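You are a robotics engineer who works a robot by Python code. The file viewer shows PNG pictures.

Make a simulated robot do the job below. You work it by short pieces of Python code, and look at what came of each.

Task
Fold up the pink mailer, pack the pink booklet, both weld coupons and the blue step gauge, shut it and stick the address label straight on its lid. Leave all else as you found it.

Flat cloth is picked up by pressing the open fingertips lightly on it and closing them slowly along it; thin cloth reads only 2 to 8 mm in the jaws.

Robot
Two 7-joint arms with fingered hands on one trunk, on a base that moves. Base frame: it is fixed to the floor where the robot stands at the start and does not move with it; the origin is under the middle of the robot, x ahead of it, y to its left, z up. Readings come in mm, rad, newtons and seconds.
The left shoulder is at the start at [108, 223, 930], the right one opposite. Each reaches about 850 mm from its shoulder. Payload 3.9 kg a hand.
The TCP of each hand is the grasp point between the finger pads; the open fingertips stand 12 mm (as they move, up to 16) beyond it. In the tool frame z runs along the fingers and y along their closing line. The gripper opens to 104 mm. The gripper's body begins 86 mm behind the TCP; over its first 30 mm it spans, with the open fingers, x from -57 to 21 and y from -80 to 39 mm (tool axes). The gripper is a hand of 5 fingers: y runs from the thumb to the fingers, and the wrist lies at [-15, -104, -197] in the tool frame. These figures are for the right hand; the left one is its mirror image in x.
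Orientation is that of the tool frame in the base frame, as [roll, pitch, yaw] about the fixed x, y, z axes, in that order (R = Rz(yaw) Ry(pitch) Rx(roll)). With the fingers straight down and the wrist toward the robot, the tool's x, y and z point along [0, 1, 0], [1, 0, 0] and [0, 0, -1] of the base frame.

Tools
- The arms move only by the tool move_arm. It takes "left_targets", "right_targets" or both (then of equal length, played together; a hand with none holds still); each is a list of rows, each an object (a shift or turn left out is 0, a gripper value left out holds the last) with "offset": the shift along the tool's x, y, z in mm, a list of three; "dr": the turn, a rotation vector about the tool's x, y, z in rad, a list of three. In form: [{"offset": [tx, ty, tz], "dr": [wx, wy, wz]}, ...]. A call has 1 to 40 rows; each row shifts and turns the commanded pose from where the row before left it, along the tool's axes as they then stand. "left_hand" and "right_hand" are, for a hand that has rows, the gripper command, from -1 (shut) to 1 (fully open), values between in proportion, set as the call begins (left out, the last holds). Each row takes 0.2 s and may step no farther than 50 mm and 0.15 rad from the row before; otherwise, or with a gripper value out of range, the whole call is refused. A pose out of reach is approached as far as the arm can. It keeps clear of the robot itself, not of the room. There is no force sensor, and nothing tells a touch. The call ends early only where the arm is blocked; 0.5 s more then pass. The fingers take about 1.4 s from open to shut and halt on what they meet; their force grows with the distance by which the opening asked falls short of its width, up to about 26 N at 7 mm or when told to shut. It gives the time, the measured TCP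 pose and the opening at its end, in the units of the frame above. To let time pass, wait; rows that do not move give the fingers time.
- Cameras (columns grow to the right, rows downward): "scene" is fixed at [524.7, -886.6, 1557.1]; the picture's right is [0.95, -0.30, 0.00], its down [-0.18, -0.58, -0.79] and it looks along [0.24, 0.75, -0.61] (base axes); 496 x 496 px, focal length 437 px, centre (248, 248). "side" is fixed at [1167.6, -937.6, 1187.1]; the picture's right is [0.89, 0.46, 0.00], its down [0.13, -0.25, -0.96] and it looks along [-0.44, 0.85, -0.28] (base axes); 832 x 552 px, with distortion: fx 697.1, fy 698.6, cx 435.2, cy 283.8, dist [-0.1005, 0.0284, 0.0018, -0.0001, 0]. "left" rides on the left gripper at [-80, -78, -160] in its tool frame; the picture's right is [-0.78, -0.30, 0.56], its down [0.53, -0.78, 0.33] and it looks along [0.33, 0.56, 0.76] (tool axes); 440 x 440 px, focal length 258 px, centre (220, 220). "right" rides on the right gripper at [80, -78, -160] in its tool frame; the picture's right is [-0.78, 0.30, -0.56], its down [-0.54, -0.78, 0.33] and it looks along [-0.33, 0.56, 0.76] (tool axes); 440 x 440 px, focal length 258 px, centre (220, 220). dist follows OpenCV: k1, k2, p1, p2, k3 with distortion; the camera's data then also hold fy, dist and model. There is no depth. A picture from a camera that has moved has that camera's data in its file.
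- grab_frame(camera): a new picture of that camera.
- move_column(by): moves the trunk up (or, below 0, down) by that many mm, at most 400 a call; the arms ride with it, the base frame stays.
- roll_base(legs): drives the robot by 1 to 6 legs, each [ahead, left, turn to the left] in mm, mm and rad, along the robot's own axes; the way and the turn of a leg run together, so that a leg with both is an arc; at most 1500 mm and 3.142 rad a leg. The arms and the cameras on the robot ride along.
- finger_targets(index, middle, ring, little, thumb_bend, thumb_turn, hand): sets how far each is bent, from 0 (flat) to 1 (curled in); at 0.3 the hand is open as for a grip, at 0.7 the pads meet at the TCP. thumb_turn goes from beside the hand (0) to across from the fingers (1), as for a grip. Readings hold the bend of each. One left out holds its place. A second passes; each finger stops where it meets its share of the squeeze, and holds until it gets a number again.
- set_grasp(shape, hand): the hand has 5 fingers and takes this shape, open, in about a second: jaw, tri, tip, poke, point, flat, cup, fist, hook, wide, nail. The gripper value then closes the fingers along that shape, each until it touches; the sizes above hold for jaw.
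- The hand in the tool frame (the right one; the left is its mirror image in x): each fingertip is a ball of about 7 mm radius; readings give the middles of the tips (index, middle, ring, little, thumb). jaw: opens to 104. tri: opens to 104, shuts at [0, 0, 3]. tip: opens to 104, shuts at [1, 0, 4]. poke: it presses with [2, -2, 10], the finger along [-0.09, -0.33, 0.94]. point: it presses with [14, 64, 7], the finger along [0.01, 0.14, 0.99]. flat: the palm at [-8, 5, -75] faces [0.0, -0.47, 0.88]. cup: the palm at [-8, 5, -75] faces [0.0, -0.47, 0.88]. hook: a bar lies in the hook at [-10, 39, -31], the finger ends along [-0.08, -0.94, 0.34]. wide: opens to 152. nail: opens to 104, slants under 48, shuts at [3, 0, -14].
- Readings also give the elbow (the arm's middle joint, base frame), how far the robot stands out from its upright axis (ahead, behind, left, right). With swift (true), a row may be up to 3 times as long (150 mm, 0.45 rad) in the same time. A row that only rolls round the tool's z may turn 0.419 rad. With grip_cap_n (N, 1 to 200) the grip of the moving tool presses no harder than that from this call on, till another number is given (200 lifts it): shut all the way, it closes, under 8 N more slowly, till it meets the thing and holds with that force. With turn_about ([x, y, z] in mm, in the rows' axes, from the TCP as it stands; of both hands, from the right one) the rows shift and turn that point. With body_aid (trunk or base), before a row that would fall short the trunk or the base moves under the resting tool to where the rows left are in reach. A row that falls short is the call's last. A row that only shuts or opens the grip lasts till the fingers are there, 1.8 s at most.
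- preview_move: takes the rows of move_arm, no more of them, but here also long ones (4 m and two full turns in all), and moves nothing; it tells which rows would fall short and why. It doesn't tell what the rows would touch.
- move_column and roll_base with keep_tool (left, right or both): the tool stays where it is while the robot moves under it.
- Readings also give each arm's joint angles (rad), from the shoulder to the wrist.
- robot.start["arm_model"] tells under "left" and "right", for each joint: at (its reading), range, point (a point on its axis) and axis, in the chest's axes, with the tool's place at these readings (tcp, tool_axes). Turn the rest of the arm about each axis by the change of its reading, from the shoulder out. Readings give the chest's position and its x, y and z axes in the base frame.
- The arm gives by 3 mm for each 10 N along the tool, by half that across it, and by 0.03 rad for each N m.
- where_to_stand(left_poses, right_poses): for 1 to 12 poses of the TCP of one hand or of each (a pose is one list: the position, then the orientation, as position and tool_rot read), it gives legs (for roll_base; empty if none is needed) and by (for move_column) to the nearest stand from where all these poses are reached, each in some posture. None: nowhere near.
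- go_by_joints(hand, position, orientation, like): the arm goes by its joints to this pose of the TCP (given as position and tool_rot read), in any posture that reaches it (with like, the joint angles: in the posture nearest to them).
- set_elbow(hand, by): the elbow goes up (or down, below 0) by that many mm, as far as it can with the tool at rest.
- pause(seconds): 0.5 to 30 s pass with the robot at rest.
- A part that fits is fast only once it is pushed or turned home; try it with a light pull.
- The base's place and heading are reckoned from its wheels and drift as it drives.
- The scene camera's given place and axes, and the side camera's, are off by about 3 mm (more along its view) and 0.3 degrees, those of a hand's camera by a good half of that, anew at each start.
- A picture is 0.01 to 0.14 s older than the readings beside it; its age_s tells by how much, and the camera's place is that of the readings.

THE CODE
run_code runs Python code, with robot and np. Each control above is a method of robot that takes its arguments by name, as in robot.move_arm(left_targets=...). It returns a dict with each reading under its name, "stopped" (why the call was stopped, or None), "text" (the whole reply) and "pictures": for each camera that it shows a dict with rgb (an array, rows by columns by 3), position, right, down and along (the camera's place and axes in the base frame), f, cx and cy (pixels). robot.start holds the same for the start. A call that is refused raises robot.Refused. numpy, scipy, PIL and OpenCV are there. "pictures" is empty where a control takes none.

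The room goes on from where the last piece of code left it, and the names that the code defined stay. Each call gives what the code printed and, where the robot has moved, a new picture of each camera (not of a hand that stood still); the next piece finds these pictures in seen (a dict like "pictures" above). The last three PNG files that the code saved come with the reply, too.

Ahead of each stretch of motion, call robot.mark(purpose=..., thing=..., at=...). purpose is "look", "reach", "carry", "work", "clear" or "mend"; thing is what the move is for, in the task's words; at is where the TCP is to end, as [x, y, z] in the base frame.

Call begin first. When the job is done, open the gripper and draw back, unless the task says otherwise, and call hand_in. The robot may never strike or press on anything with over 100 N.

Request:
begin()

```text
The code runs in /workdir/runs/start0.
time_s: 0.0
left_position: [492.6, 260.2, 1159.9]
left_tool_rot: [-3.14, -0.001, 1.571]
left_width: 103.8
left_shape: jaw
left_bend: [0.3, 0.3, 0.3, 0.3, 0.3, 0.97]
left_fingertips: [[-5.9, 58.4, 2.5], [11.5, 59.3, 3.4], [27.8, 59.3, 0.6], [43.1, 56.7, -19.4], [-0.7, -59.4, 2.1]]
left_joint angles: [2.728, 0.731, -1.248, 1.372, 1.606, -2.012, 0.668]
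left_elbow: [281.0, 426.8, 1119.1]
right_position: [452.4, -113.5, 1131.1]
right_tool_rot: [-3.14, 0.001, 1.572]
right_width: 103.6
right_shape: jaw
right_bend: [0.3, 0.3, 0.3, 0.3, 0.3, 0.97]
right_fingertips: [[5.9, 58.7, 2.7], [-10.7, 59.0, 3.0], [-28.4, 59.4, -0.8], [-43.0, 57.2, -18.8], [-0.1, -59.4, 2.1]]
right_joint angles: [2.7, 0.503, -1.19, 1.567, -1.447, 2.012, -2.028]
right_elbow: [315.1, -366.4, 1143.8]
trunk travel left (down, up): [-75.0, 316.0]
robot x, y, heading: [2.7, 1.0, 0.002]
stands out: [568.0, 452.0, 503.0, 440.0]
chest position: [74.1, -0.2, 943.5]
chest axes: [[0.9375, -0.0002, -0.3479], [0.0, 1.0, -0.0006], [0.3479, 0.0006, 0.9375]]
at 0 s; pictures: scene, right, left, side
```

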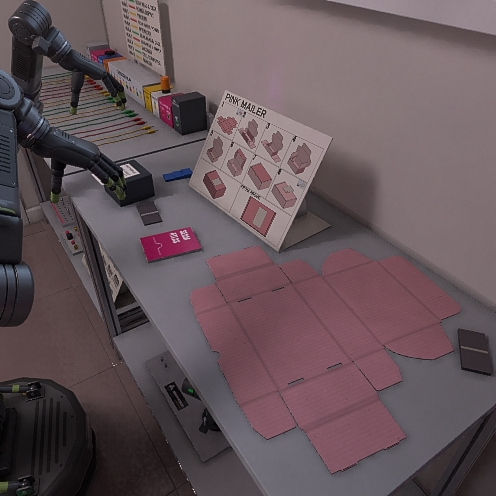

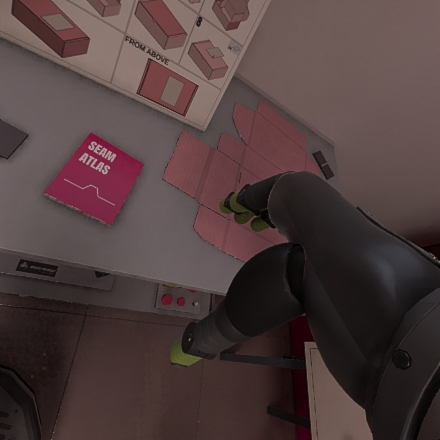

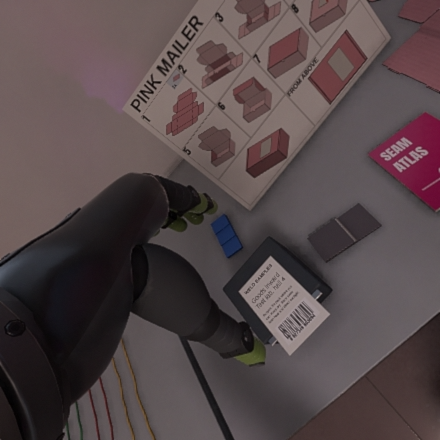

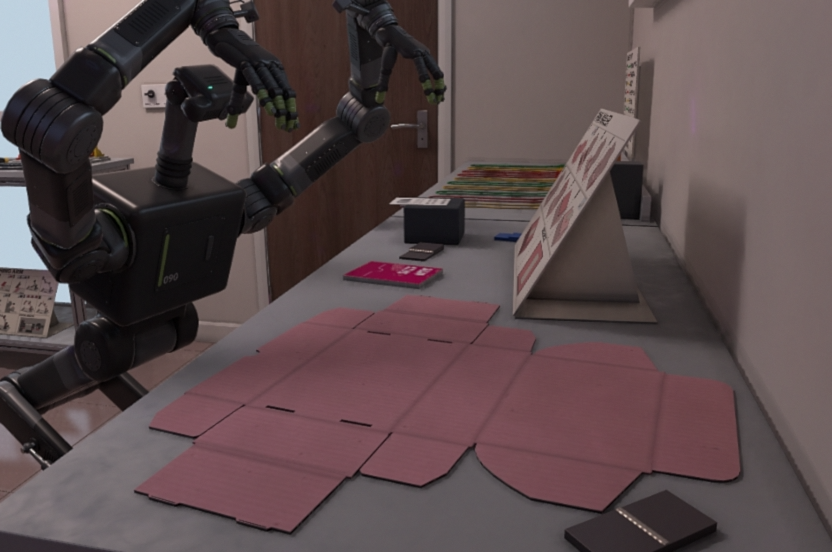

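```python
from PIL import Image
import cv2, json
S=robot.start
print(S.keys())
for k,v in S['pictures'].items():
    print(k,{kk:(vv if kk!='rgb' else vv.shape) for kk,vv in v.items()})
print(S['arm_model'])
def up(img,box,s,name,gamma=0.75):
    x0,y0,x1,y1=box
    c=img[y0:y1,x0:x1].astype(float)/255
    c=(np.clip(c**gamma,0,1)*255).astype(np.uint8)
    c=cv2.resize(c,None,fx=s,fy=s,interpolation=cv2.INTER_CUBIC)
    Image.fromarray(c).save(name)
P=S['pictures']
up(P['scene']['rgb'],(180,80,345,260),6,'a.png')
up(P['left']['rgb'],(110,0,400,220),4,'b.png')
up(P['scene']['rgb'],(170,230,496,496),4,'c.png')
```

```text
dict_keys(['stopped', 'text', 'time_s', 'left_position', 'left_tool_rot', 'left_width', 'left_shape', 'left_bend', 'left_fingertips', 'left_joint angles', 'left_elbow', 'right_position', 'right_tool_rot', 'right_width', 'right_shape', 'right_bend', 'right_fingertips', 'right_joint angles', 'right_elbow', 'trunk travel left (down, up)', 'robot x, y, heading', 'stands out', 'chest position', 'chest axes', 'pictures', 'arm_model'])
scene {'position': array([ 524.7, -886.6, 1557.1]), 'right': array([ 0.9538, -0.3006,  0.    ]), 'down': array([-0.1843, -0.5846, -0.7901]), 'along': array([ 0.2375,  0.7535, -0.613 ]), 'f': 437.3, 'cx': 248.0, 'cy': 248.0, 'age_s': 0.137, 'rgb': (496, 496, 3)}
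right {'position': array([ 375.1,  -32.2, 1290.9]), 'right': array([ 0.2978, -0.7751,  0.5572]), 'down': array([-0.7767, -0.536 , -0.3306]), 'along': array([ 0.555 , -0.3343, -0.7618]), 'f': 257.5, 'cx': 220.0, 'cy': 220.0, 'age_s': 0.14, 'rgb': (440, 440, 3)}
left {'position': array([ 413.2,  180.2, 1321. ]), 'right': array([-0.2979, -0.7755, -0.5568]), 'down': array([-0.7767,  0.5359, -0.3308]), 'along': array([ 0.5549,  0.3339, -0.762 ]), 'f': 257.5, 'cx': 220.0, 'cy': 220.0, 'age_s': 0.114, 'rgb': (440, 440, 3)}
side {'position': array([1167.6, -937.6, 1187.1]), 'right': array([0.8892, 0.4576, 0.    ]), 'down': array([ 0.1265, -0.2458, -0.961 ]), 'along': array([-0.4398,  0.8545, -0.2764]), 'f': 697.1, 'cx': 435.2, 'cy': 283.8, 'fy': 698.6, 'dist': array([-1.005e-01,  2.840e-02,  1.800e-03, -1.000e-04,  0.000e+00]), 'model': 'radial', 'age_s': 0.139, 'rgb': (552, 832, 3)}
{'left': {'at': [2.72725, 0.73077, -1.24704, 1.37131, 1.60605, -2.01271, 0.66776], 'range': [[-1.15192, 2.96706], [-0.40143, 2.56563], [-2.56563, 2.56563], [0.03491, 2.51327], [-2.86234, 2.86234], [-2.00713, 2.00713], [-3.00197, 3.00197]], 'point': [[37.3, 153.0, 0.1], [37.3, 222.5, 0.1], [66.6, 288.1, 67.2], [134.1, 426.9, 238.0], [142.2, 388.6, 328.7], [146.6, 273.4, 499.0], [193.0, 273.4, 469.4]], 'axis': [[0.0002, -1.0, -0.0006], [-0.9165, -0.0004, 0.4001], [-0.2978, -0.6671, -0.6829], [0.9539, -0.2366, -0.1849], [-0.0215, 0.5602, -0.8281], [-0.3329, -0.7851, -0.5224], [-0.8429, -0.0006, 0.538]], 'slides': [False, False, False, False, False, False, False], 'tcp': [313.4, 258.5, 350.6], 'tool_axes': [[-0.0003, 1.0, 0.0005], [0.937, 0.0001, 0.3494], [0.3494, 0.0006, -0.937]]}, 'right': {'at': [2.70037, 0.50265, -1.18962, 1.56696, -1.44688, 2.01219, -2.02755], 'range': [[-1.15192, 2.96706], [-0.40143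, 2.56563], [-2.56563, 2.56563], [0.03491, 2.51327], [-2.86234, 2.86234], [-2.00713, 2.00713], [-3.00197, 3.00197]], 'point': [[37.4, -154.1, -0.1], [37.4, -223.6, -0.1], [74.0, -271.0, 77.8], [156.4, -365.3, 271.0], [149.7, -296.5, 341.6], [119.8, -129.7, 458.0], [166.1, -129.7, 428.4]], 'axis': [[0.0002, -1.0, -0.0006], [0.9054, 0.0004, -0.4246], [0.3721, -0.4822, 0.7931], [-0.9165, -0.3263, 0.2316], [-0.1456, 0.8112, 0.5664], [-0.4831, 0.4413, -0.7563], [0.8428, 0.0004, -0.5381]], 'slides': [False, False, False, False, False, False, False], 'tcp': [286.5, -114.6, 309.7], 'tool_axes': [[-0.0002, 1.0, 0.0005], [0.937, 0.0, 0.3493], [0.3493, 0.0005, -0.937]]}}
at 0 s; pictures: a.png, b.png, c.png
```

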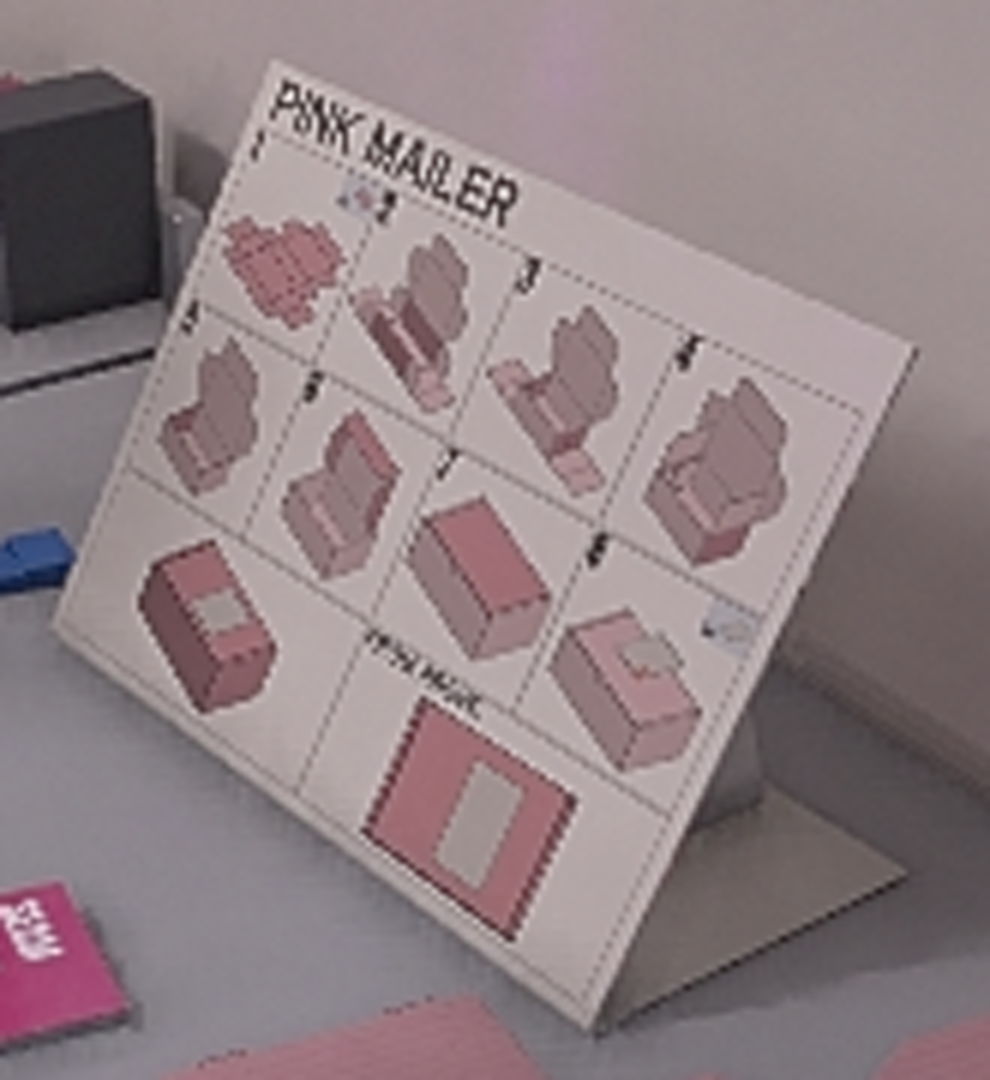

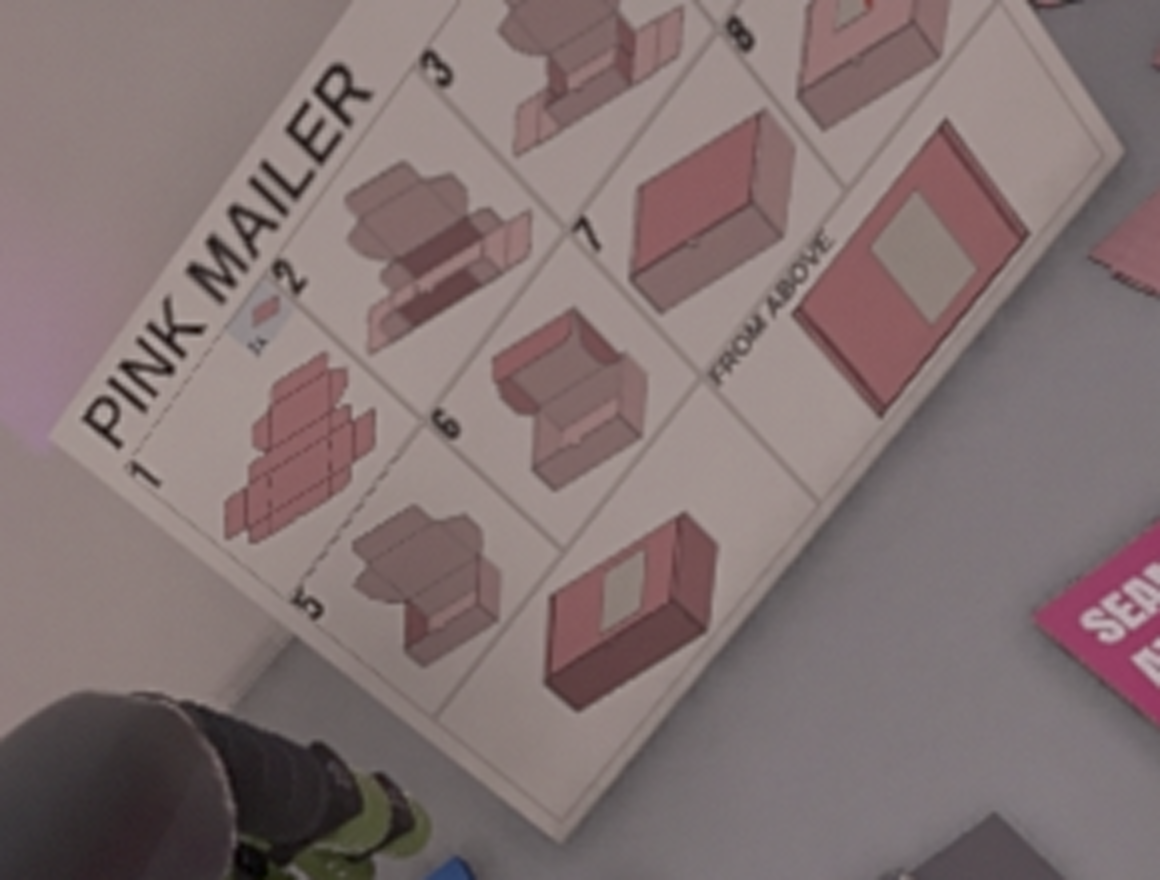

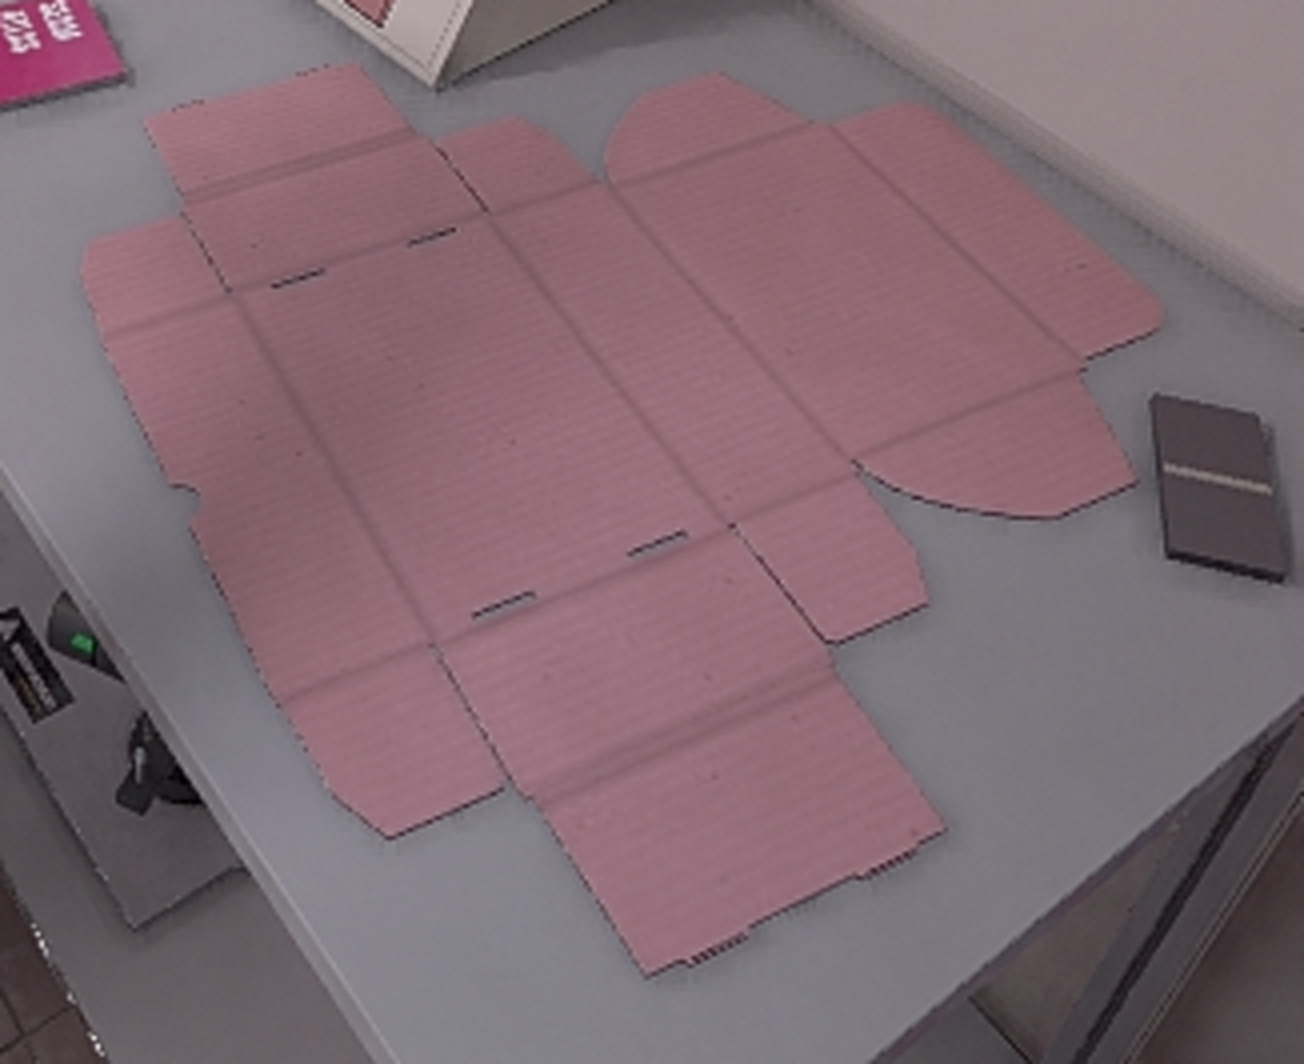

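```python
from scipy.spatial.transform import Rotation as Rot
from scipy.optimize import least_squares
def ray(c,u,v):
    if 'dist' in c:
        K=np.array([[c['f'],0,c['cx']],[0,c['fy'],c['cy']],[0,0,1]])
        p=cv2.undistortPoints(np.array([[[u,v]]],float),K,np.array(c['dist'],float))[0,0]
    else: p=[(u-c['cx'])/c['f'],(v-c['cy'])/c['f']]
    d=np.array(c['along'])+p[0]*np.array(c['right'])+p[1]*np.array(c['down'])
    return np.array(c['position'],float),d/np.linalg.norm(d)
def proj(c,X):
    X=np.asarray(X,float); d=X-np.array(c['position'])
    z=d@np.array(c['along']); x=d@np.array(c['right'])/z; y=d@np.array(c['down'])/z
    if 'dist' in c:
        k1,k2,p1,p2,k3=c['dist']; r2=x*x+y*y; f=1+k1*r2+k2*r2*r2+k3*r2**3
        x,y=x*f+2*p1*x*y+p2*(r2+2*x*x), y*f+p1*(r2+2*y*y)+2*p2*x*y
    return np.stack([c['cx']+c['f']*x,c['cy']+c.get('fy',c['f'])*y],-1)
def onz(c,u,v,z):
    o,d=ray(c,u,v); return o+d*(z-o[2])/d[2]
def tri(obs):
    A=np.zeros((3,3));b=np.zeros(3);R=[]
    for c,u,v in obs:
        o,d=ray(c,u,v);M=np.eye(3)-np.outer(d,d);A+=M;b+=M@o;R.append((o,M))
    X=np.linalg.solve(A,b)
    return X.round(1),[round(float(np.linalg.norm(M@(X-o))),1) for o,M in R]
def upg(img,box,s,name,gamma=0.7,step=20):
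    x0,y0,x1,y1=box
    c=img[y0:y1,x0:x1].astype(float)/255
    c=(np.clip(c**gamma,0,1)*255).astype(np.uint8)
    c=cv2.resize(c,None,fx=s,fy=s,interpolation=cv2.INTER_CUBIC)
    for x in range((x0//step+1)*step,x1,step):
        X=int((x-x0+.5)*s);cv2.line(c,(X,0),(X,8),(255,255,0),1);cv2.putText(c,str(x),(X-12,20),0,0.4,(255,255,0),1)
    for y in range((y0//step+1)*step,y1,step):
        Y=int((y-y0+.5)*s);cv2.line(c,(0,Y),(8,Y),(255,255,0),1);cv2.putText(c,str(y),(10,Y+4),0,0.4,(255,255,0),1)
    Image.fromarray(c).save(name)
P0=P
upg(P['side']['rgb'],(120,280,460,552),4,'a.png')
upg(P['side']['rgb'],(430,280,770,552),4,'b.png')
upg(P['right']['rgb'],(0,0,360,280),4,'c.png')
```

```text
at 0 s; pictures: a.png, b.png, c.png
```

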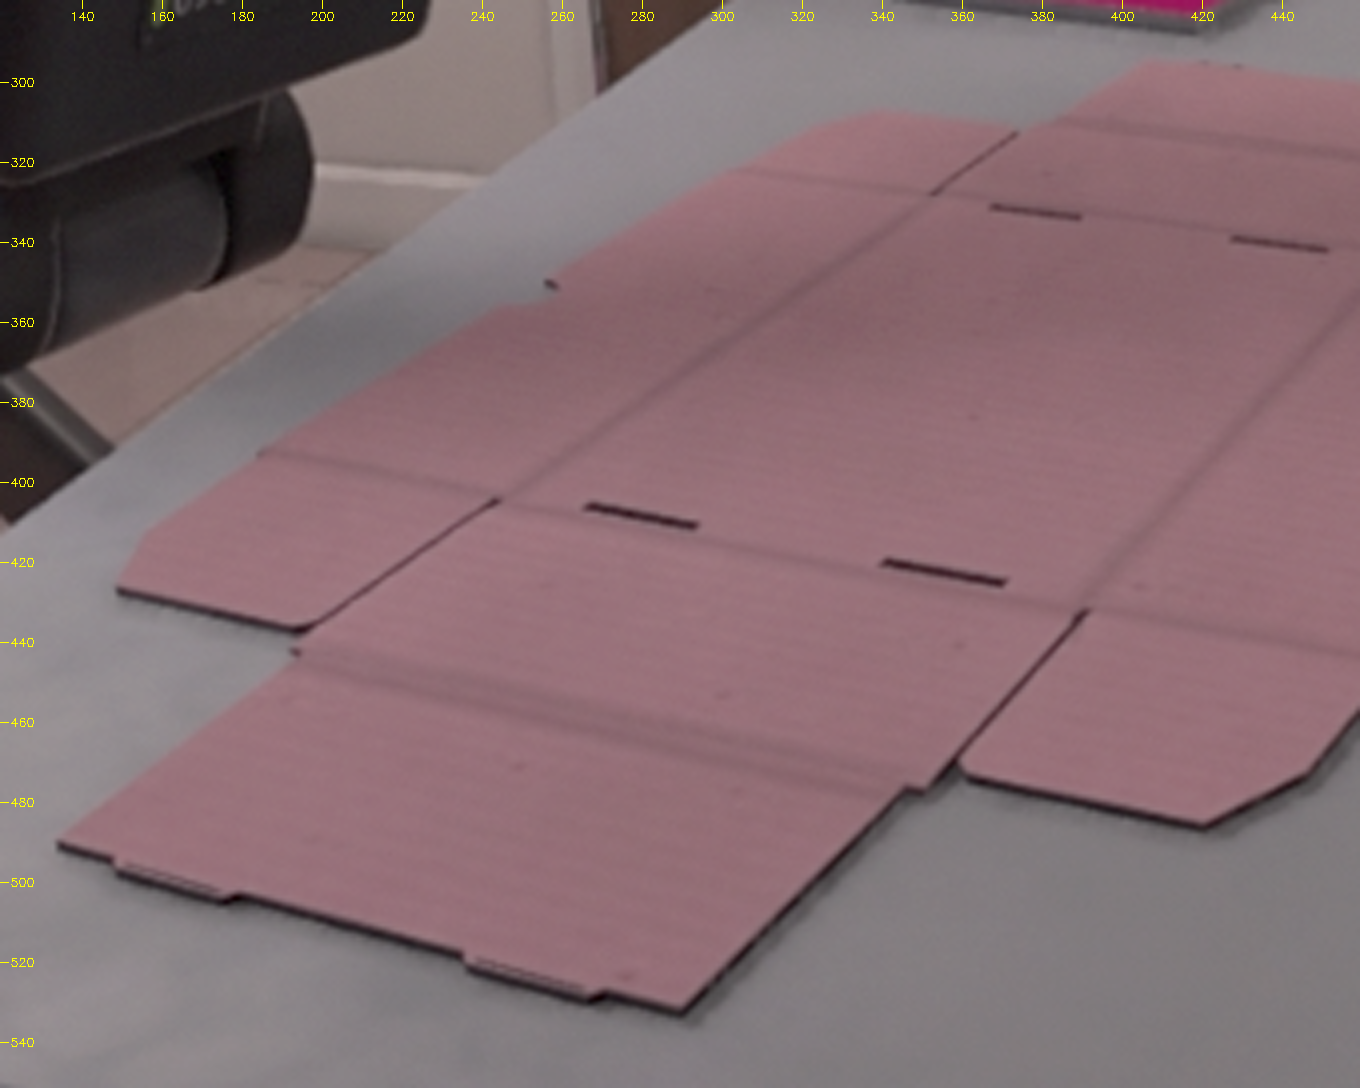

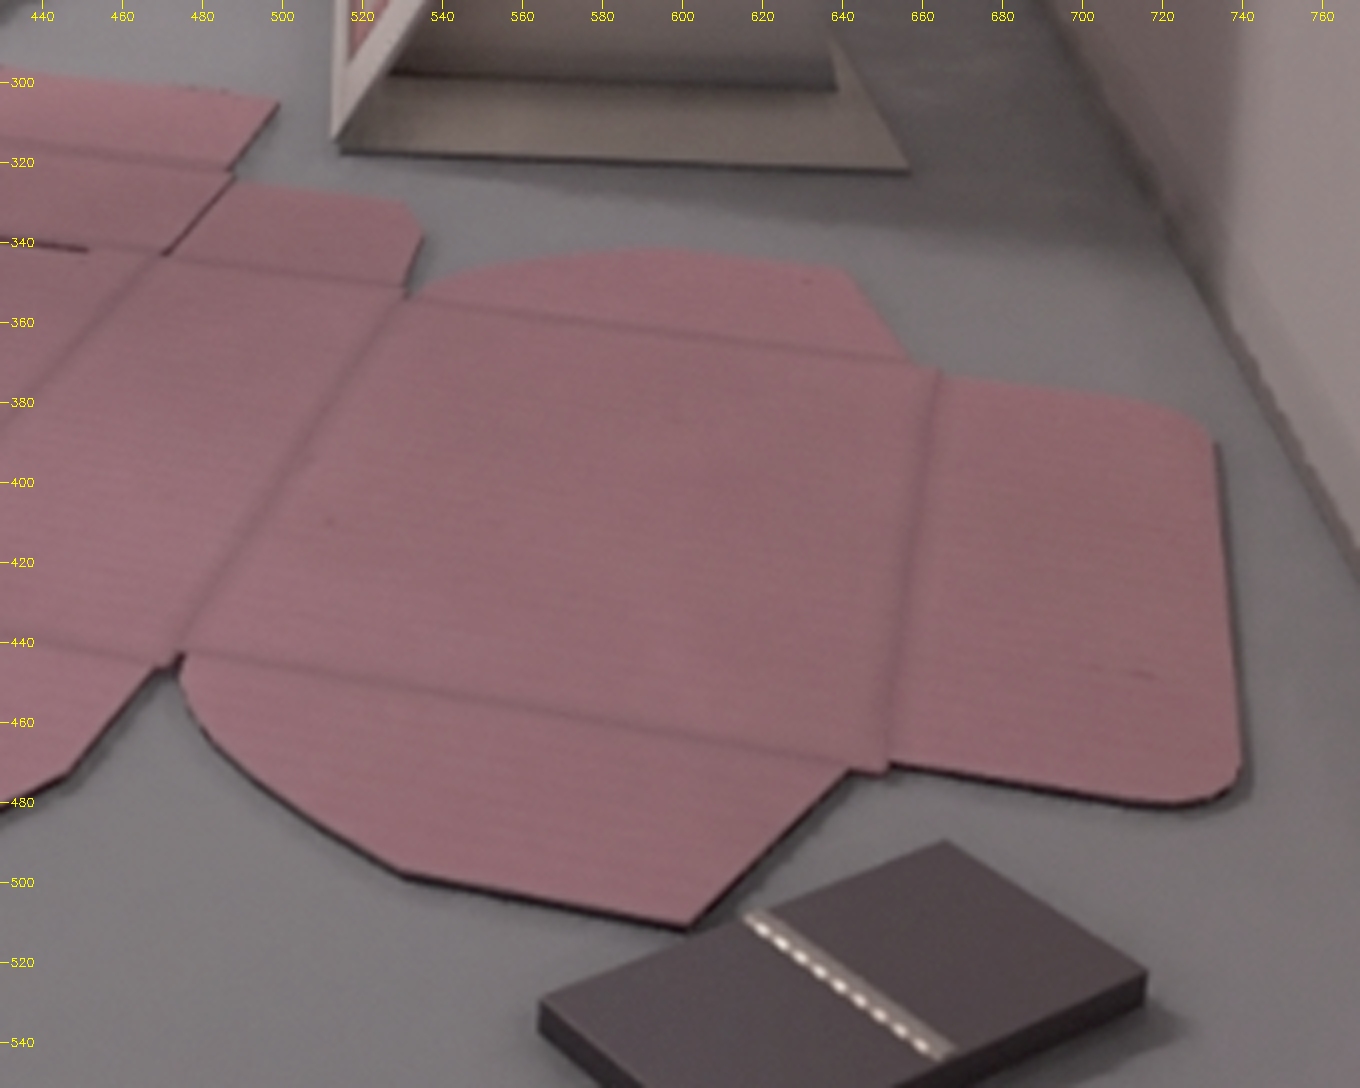

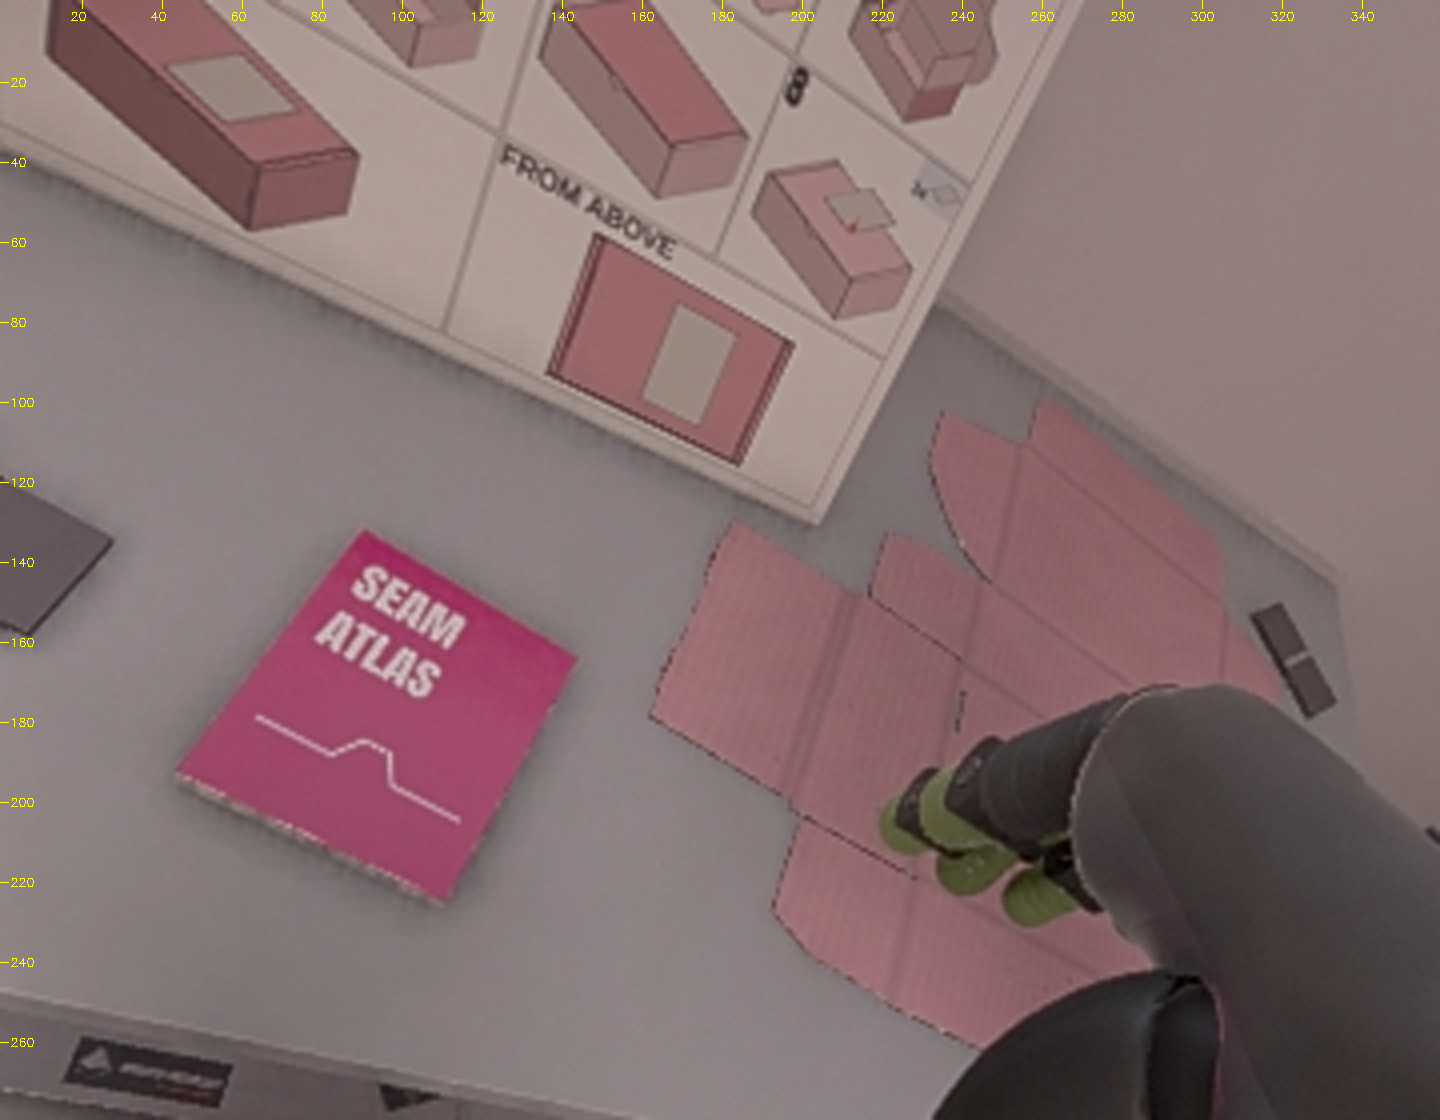

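```python
sc,sd,rc,lc=P['scene'],P['side'],P['right'],P['left']
def C(x,y): return (sc,170+x/4-.5,230+y/4-.5)
def A(x,y): return (sd,120+x/4-.5,280+y/4-.5)
def B(x,y): return (sd,430+x/4-.5,280+y/4-.5)
def Rr(x,y): return (rc,x/4-.5,y/4-.5)
pts={'RinF':[C(648,974),A(57,843)],'RinB':[C(945,828),A(682,1007)],
'FRtab':[C(390,836),A(118,589)],'baseFR':[C(434,645),A(497,499)],'baseBR':[C(733,525),A(1087,610)],
'BRtab':[C(928,602),A(1205,822)],'lidwingR':[C(1136,484),B(690,924)],'lidhingeR':[C(855,461),B(183,654)],
'LinF':[C(144,122),A(1140,60),Rr(650,716)],'LinB':[C(357,63),B(279,102),Rr(735,519)],'baseFL':[C(230,292),A(932,194),Rr(916,878)],'baseBL':[C(488,211),B(164,254),Rr(962,659)],
'lidwingL':[C(720,71),B(843,267),Rr(942,410)],'coupon':[C(1153,395),B(945,840),Rr(1253,614)]}
for k,v in pts.items(): print(k,*tri(v))
```

```text
RinF [ 739.3 -625.9  882.1] [1.1, 1.1]
RinB [ 880.8 -607.9  880.9] [0.0, 0.0]
FRtab [ 664.4 -545.   882.1] [0.9, 0.9]
baseFR [ 712.3 -467.7  883.3] [0.5, 0.5]
baseBR [ 870.5 -448.   882.4] [0.1, 0.1]
BRtab [ 935.2 -511.8  881.2] [0.4, 0.4]
lidwingR [1072.5 -481.   879.1] [2.0, 2.0]
lidhingeR [ 946.5 -430.9  881.8] [0.3, 0.3]
LinF [672.5 -70.3 883.3] [1.7, 2.6, 2.9]
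LinB [816.  -52.8 882.8] [1.4, 0.8, 1.6]
baseFL [ 684.5 -229.2  883.9] [0.3, 2.0, 2.0]
baseBL [ 842.6 -208.6  883.3] [0.9, 1.6, 2.3]
lidwingL [1031.2 -128.2  882.4] [2.3, 1.7, 1.4]
coupon [1113.2 -438.4  884.4] [2.3, 1.3, 1.3]
at 0 s; pictures: none, as the robot has not moved
```

```python
def rect(c,z,x0,x1,y0,y1,s=2,name=None,gamma=.7,grid=50,T=None):
    # top view: up=+x, left=+y ; T optional (origin, yaw)
    xs=np.arange(x1,x0,-1/s); ys=np.arange(y1,y0,-1/s)
    X,Y=np.meshgrid(xs,ys,indexing='ij')
    if T is not None:
        o,a=T; X,Y=o[0]+X*np.cos(a)-Y*np.sin(a), o[1]+X*np.sin(a)+Y*np.cos(a)
    W=np.stack([X,Y,np.full_like(X,z)],-1)
    uv=proj(c,W).astype(np.float32)
    bad=((W-np.array(c['position']))@np.array(c['along']))<=0
    im=cv2.remap(c['rgb'],uv[...,0],uv[...,1],cv2.INTER_CUBIC); im[bad]=0
    im=((im/255.)**gamma*255).astype(np.uint8).copy()
    if grid:
        for x in np.arange(np.ceil(x0/grid)*grid,x1,grid):
            r=int(round((x1-x)*s)); cv2.putText(im,str(int(x)),(2,r-2),0,.4,(255,255,0),1)
            for y in np.arange(np.ceil(y0/grid)*grid,y1,grid):
                q=int(round((y1-y)*s)); cv2.drawMarker(im,(q,r),(0,255,255),cv2.MARKER_CROSS,7,1)
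        for y in np.arange(np.ceil(y0/grid)*grid,y1,grid):
            q=int(round((y1-y)*s)); cv2.putText(im,str(int(y)),(q-12,12),0,.4,(255,255,0),1)
    if name: Image.fromarray(im).save(name)
    return im
rect(sc,882.5,540,1240,-720,0,2,'a.png');rect(sd,882.5,540,1240,-720,0,2,'b.png');
i1=rect(lc,882.5,500,1000,-100,500,1.5);i2=rect(sc,882.5,500,1000,-100,500,1.5)
Image.fromarray(np.hstack([i1,i2])).save('c.png')
```

```text
at 0 s; pictures: a.png, b.png, c.png
```

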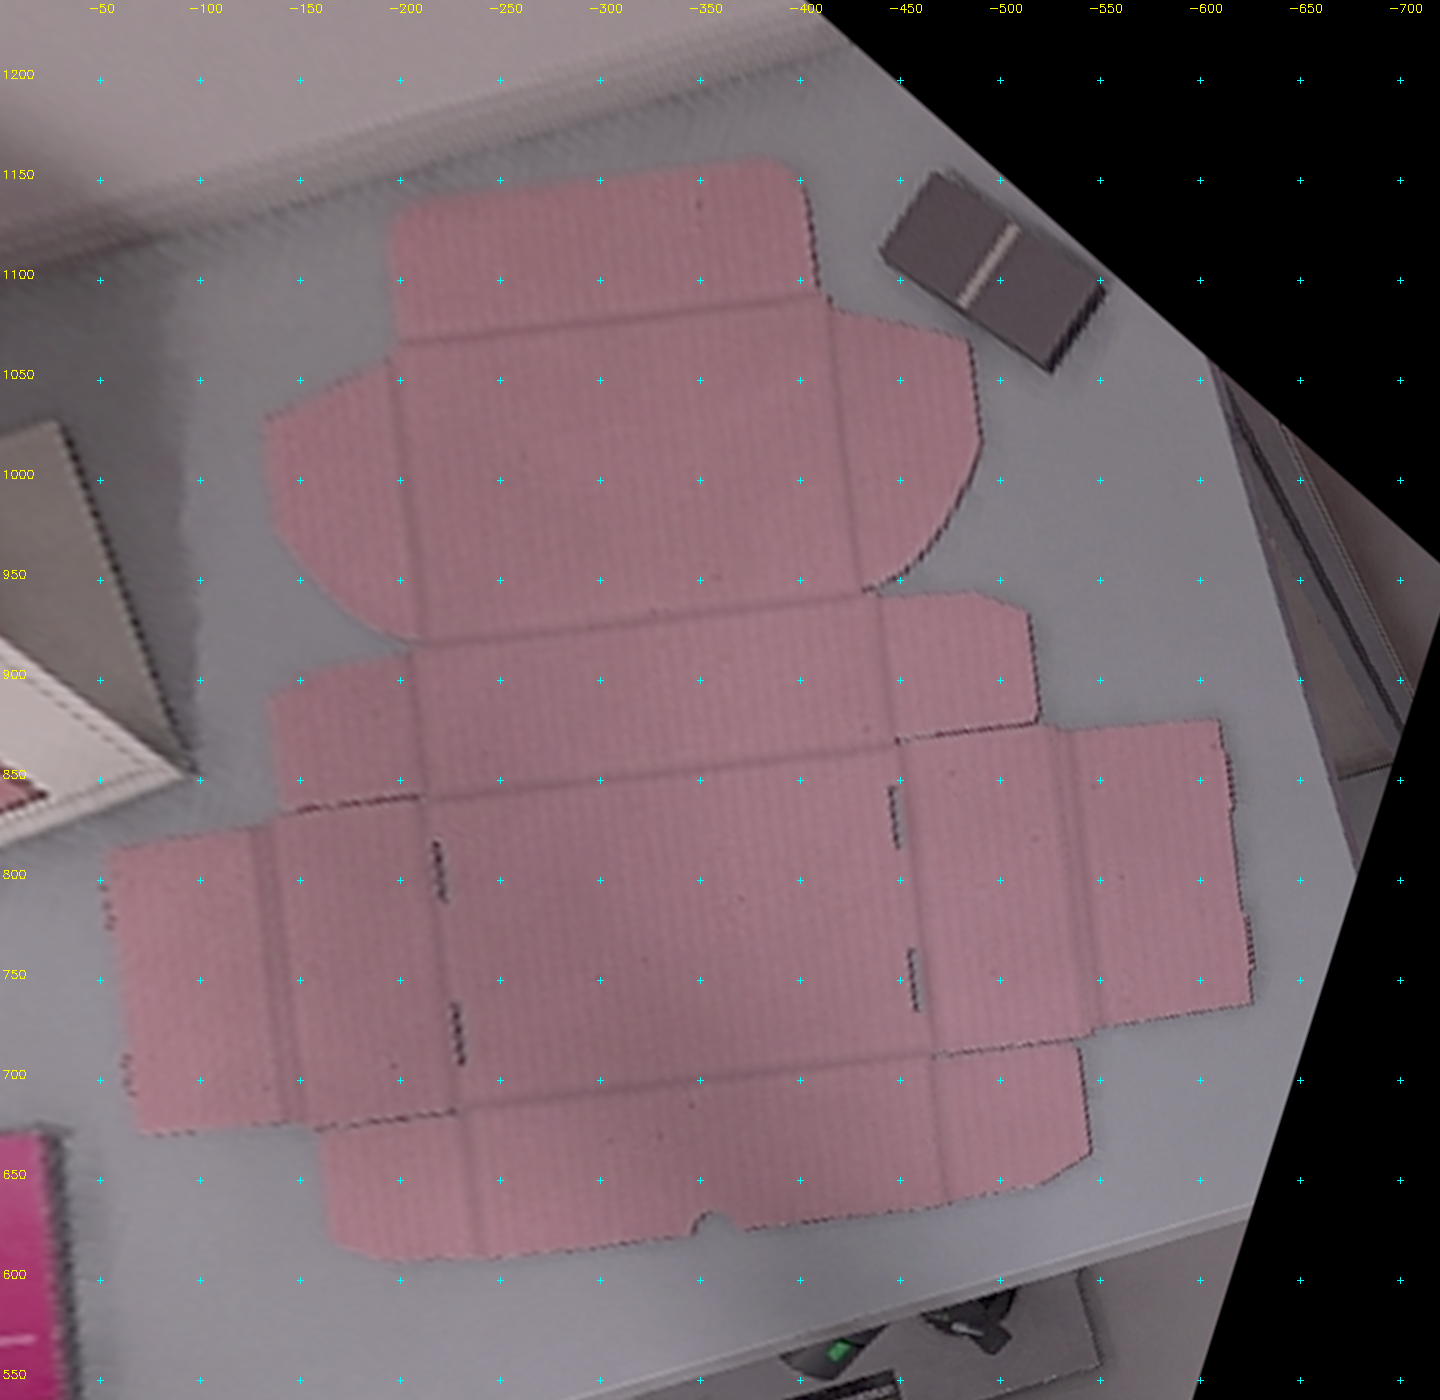

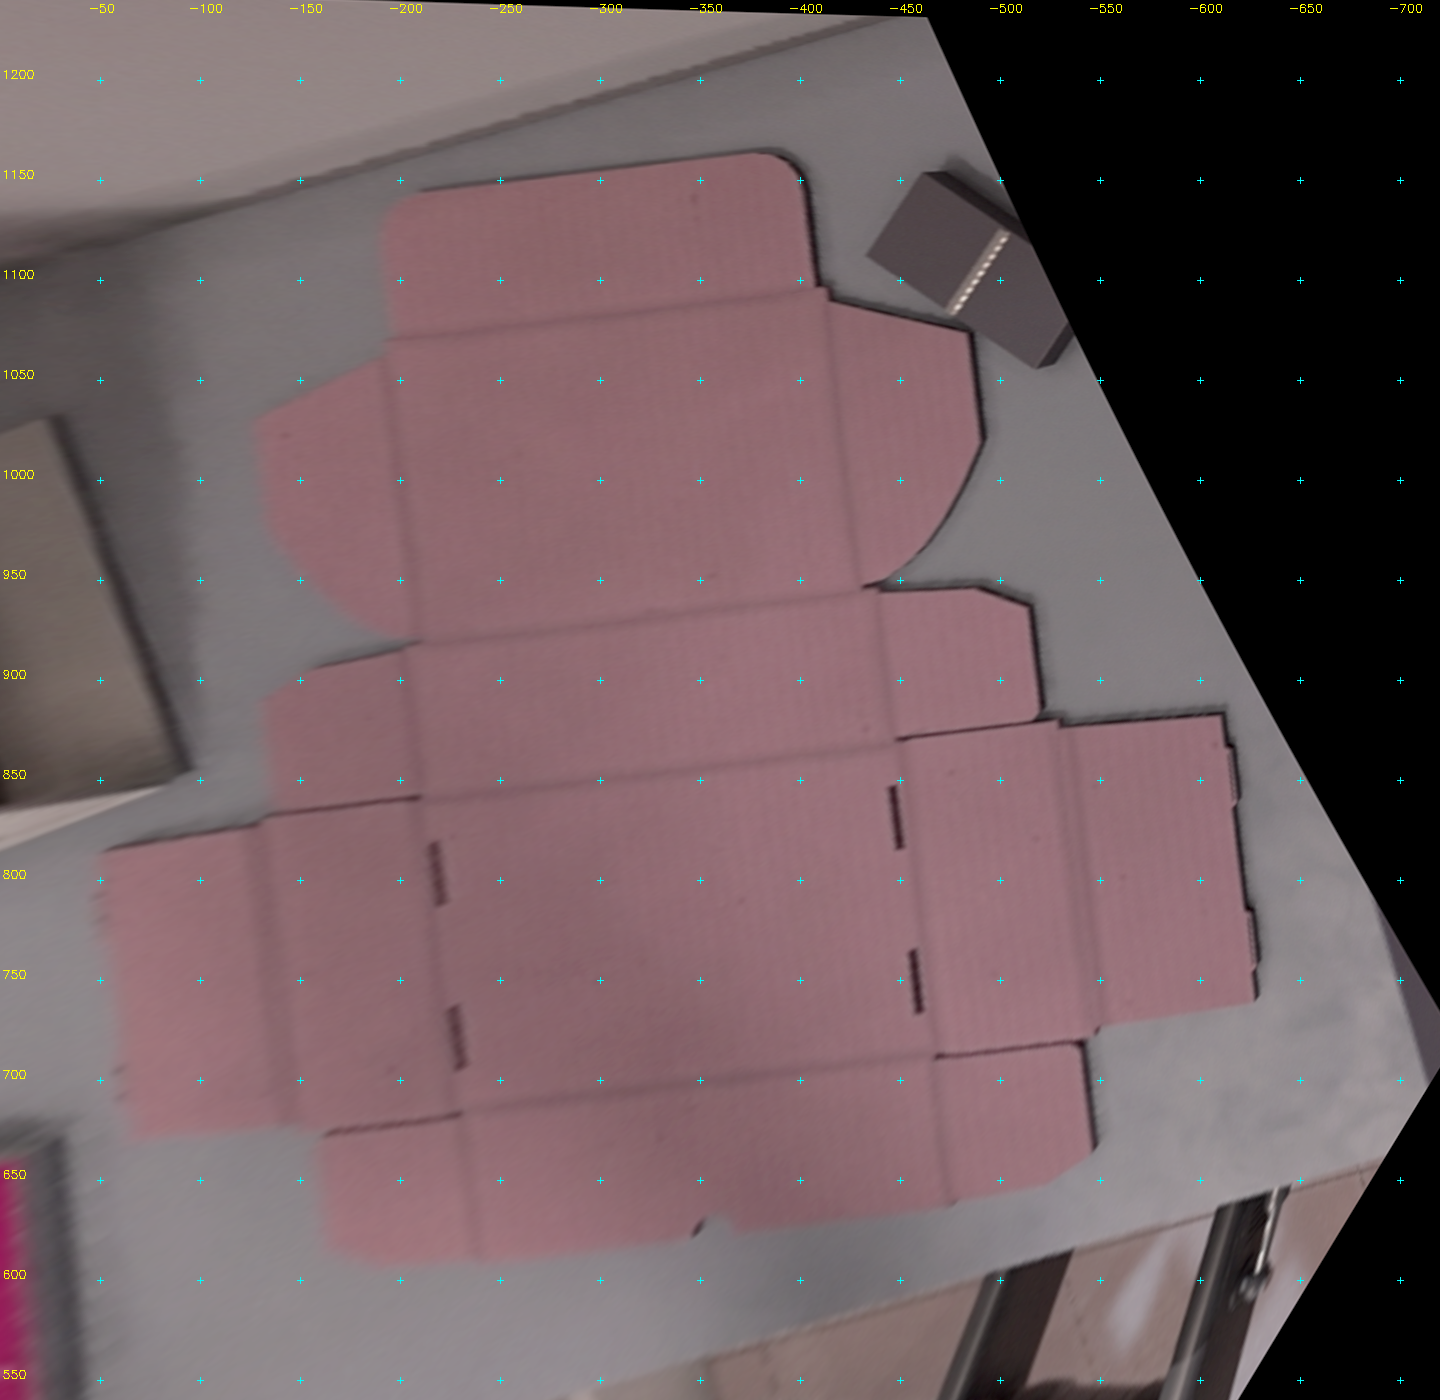

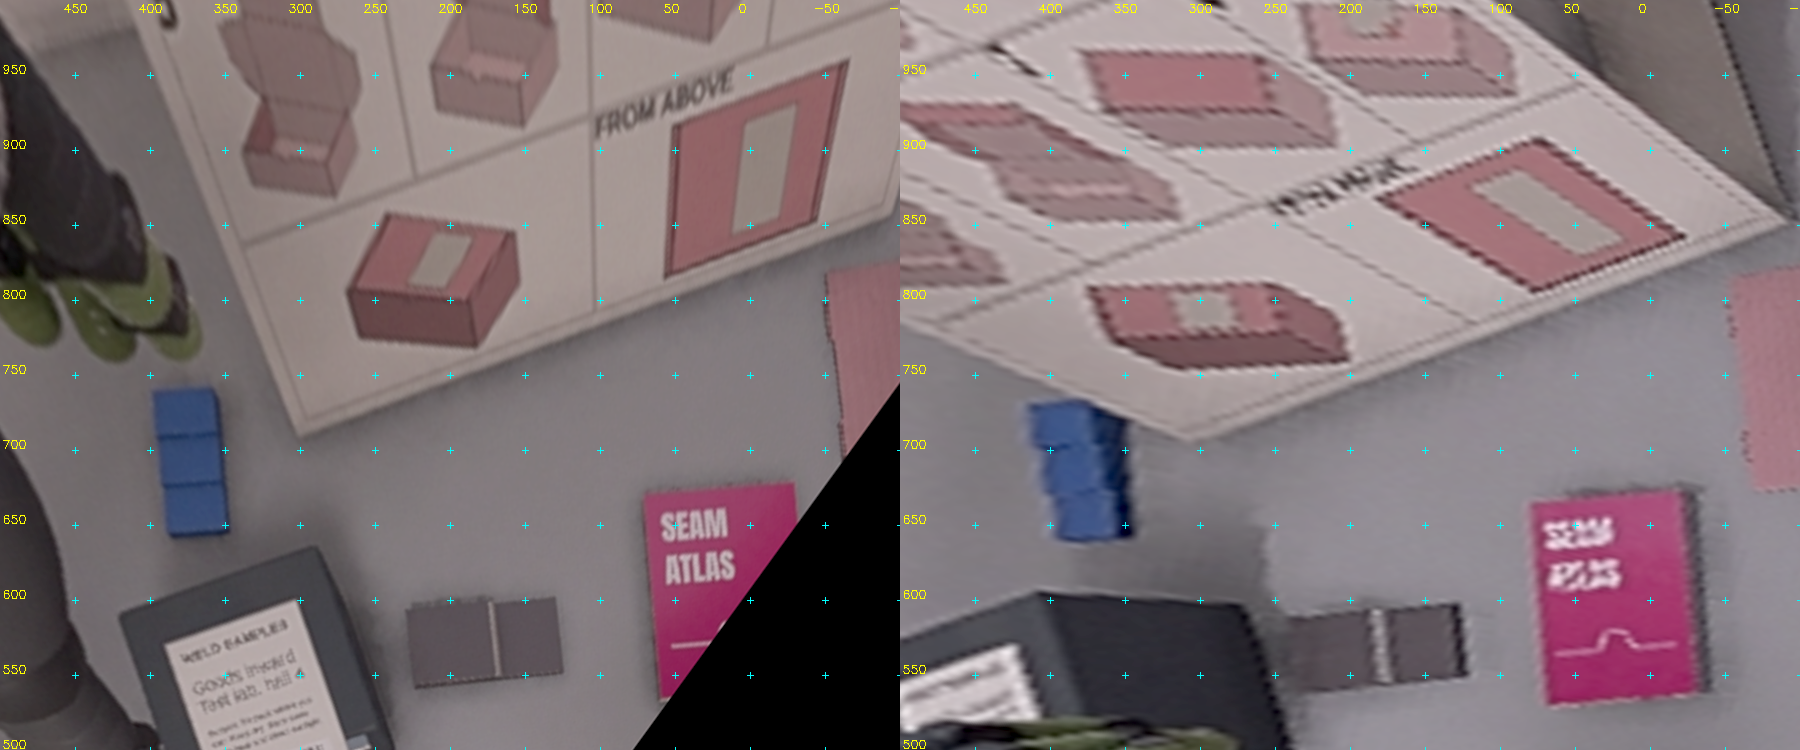

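```python
T0=((777.5,-338.4),np.radians(6.7))
rect(sc,882.5,-180,410,-310,310,2.2,'a.png',T=T0,grid=20);rect(sd,882.5,-180,410,-310,310,2.2,'b.png',T=T0,grid=20);
upg(lc['rgb'],(190,180,400,380),6,'c.png')
```

```text
at 0 s; pictures: a.png, b.png, c.png
```

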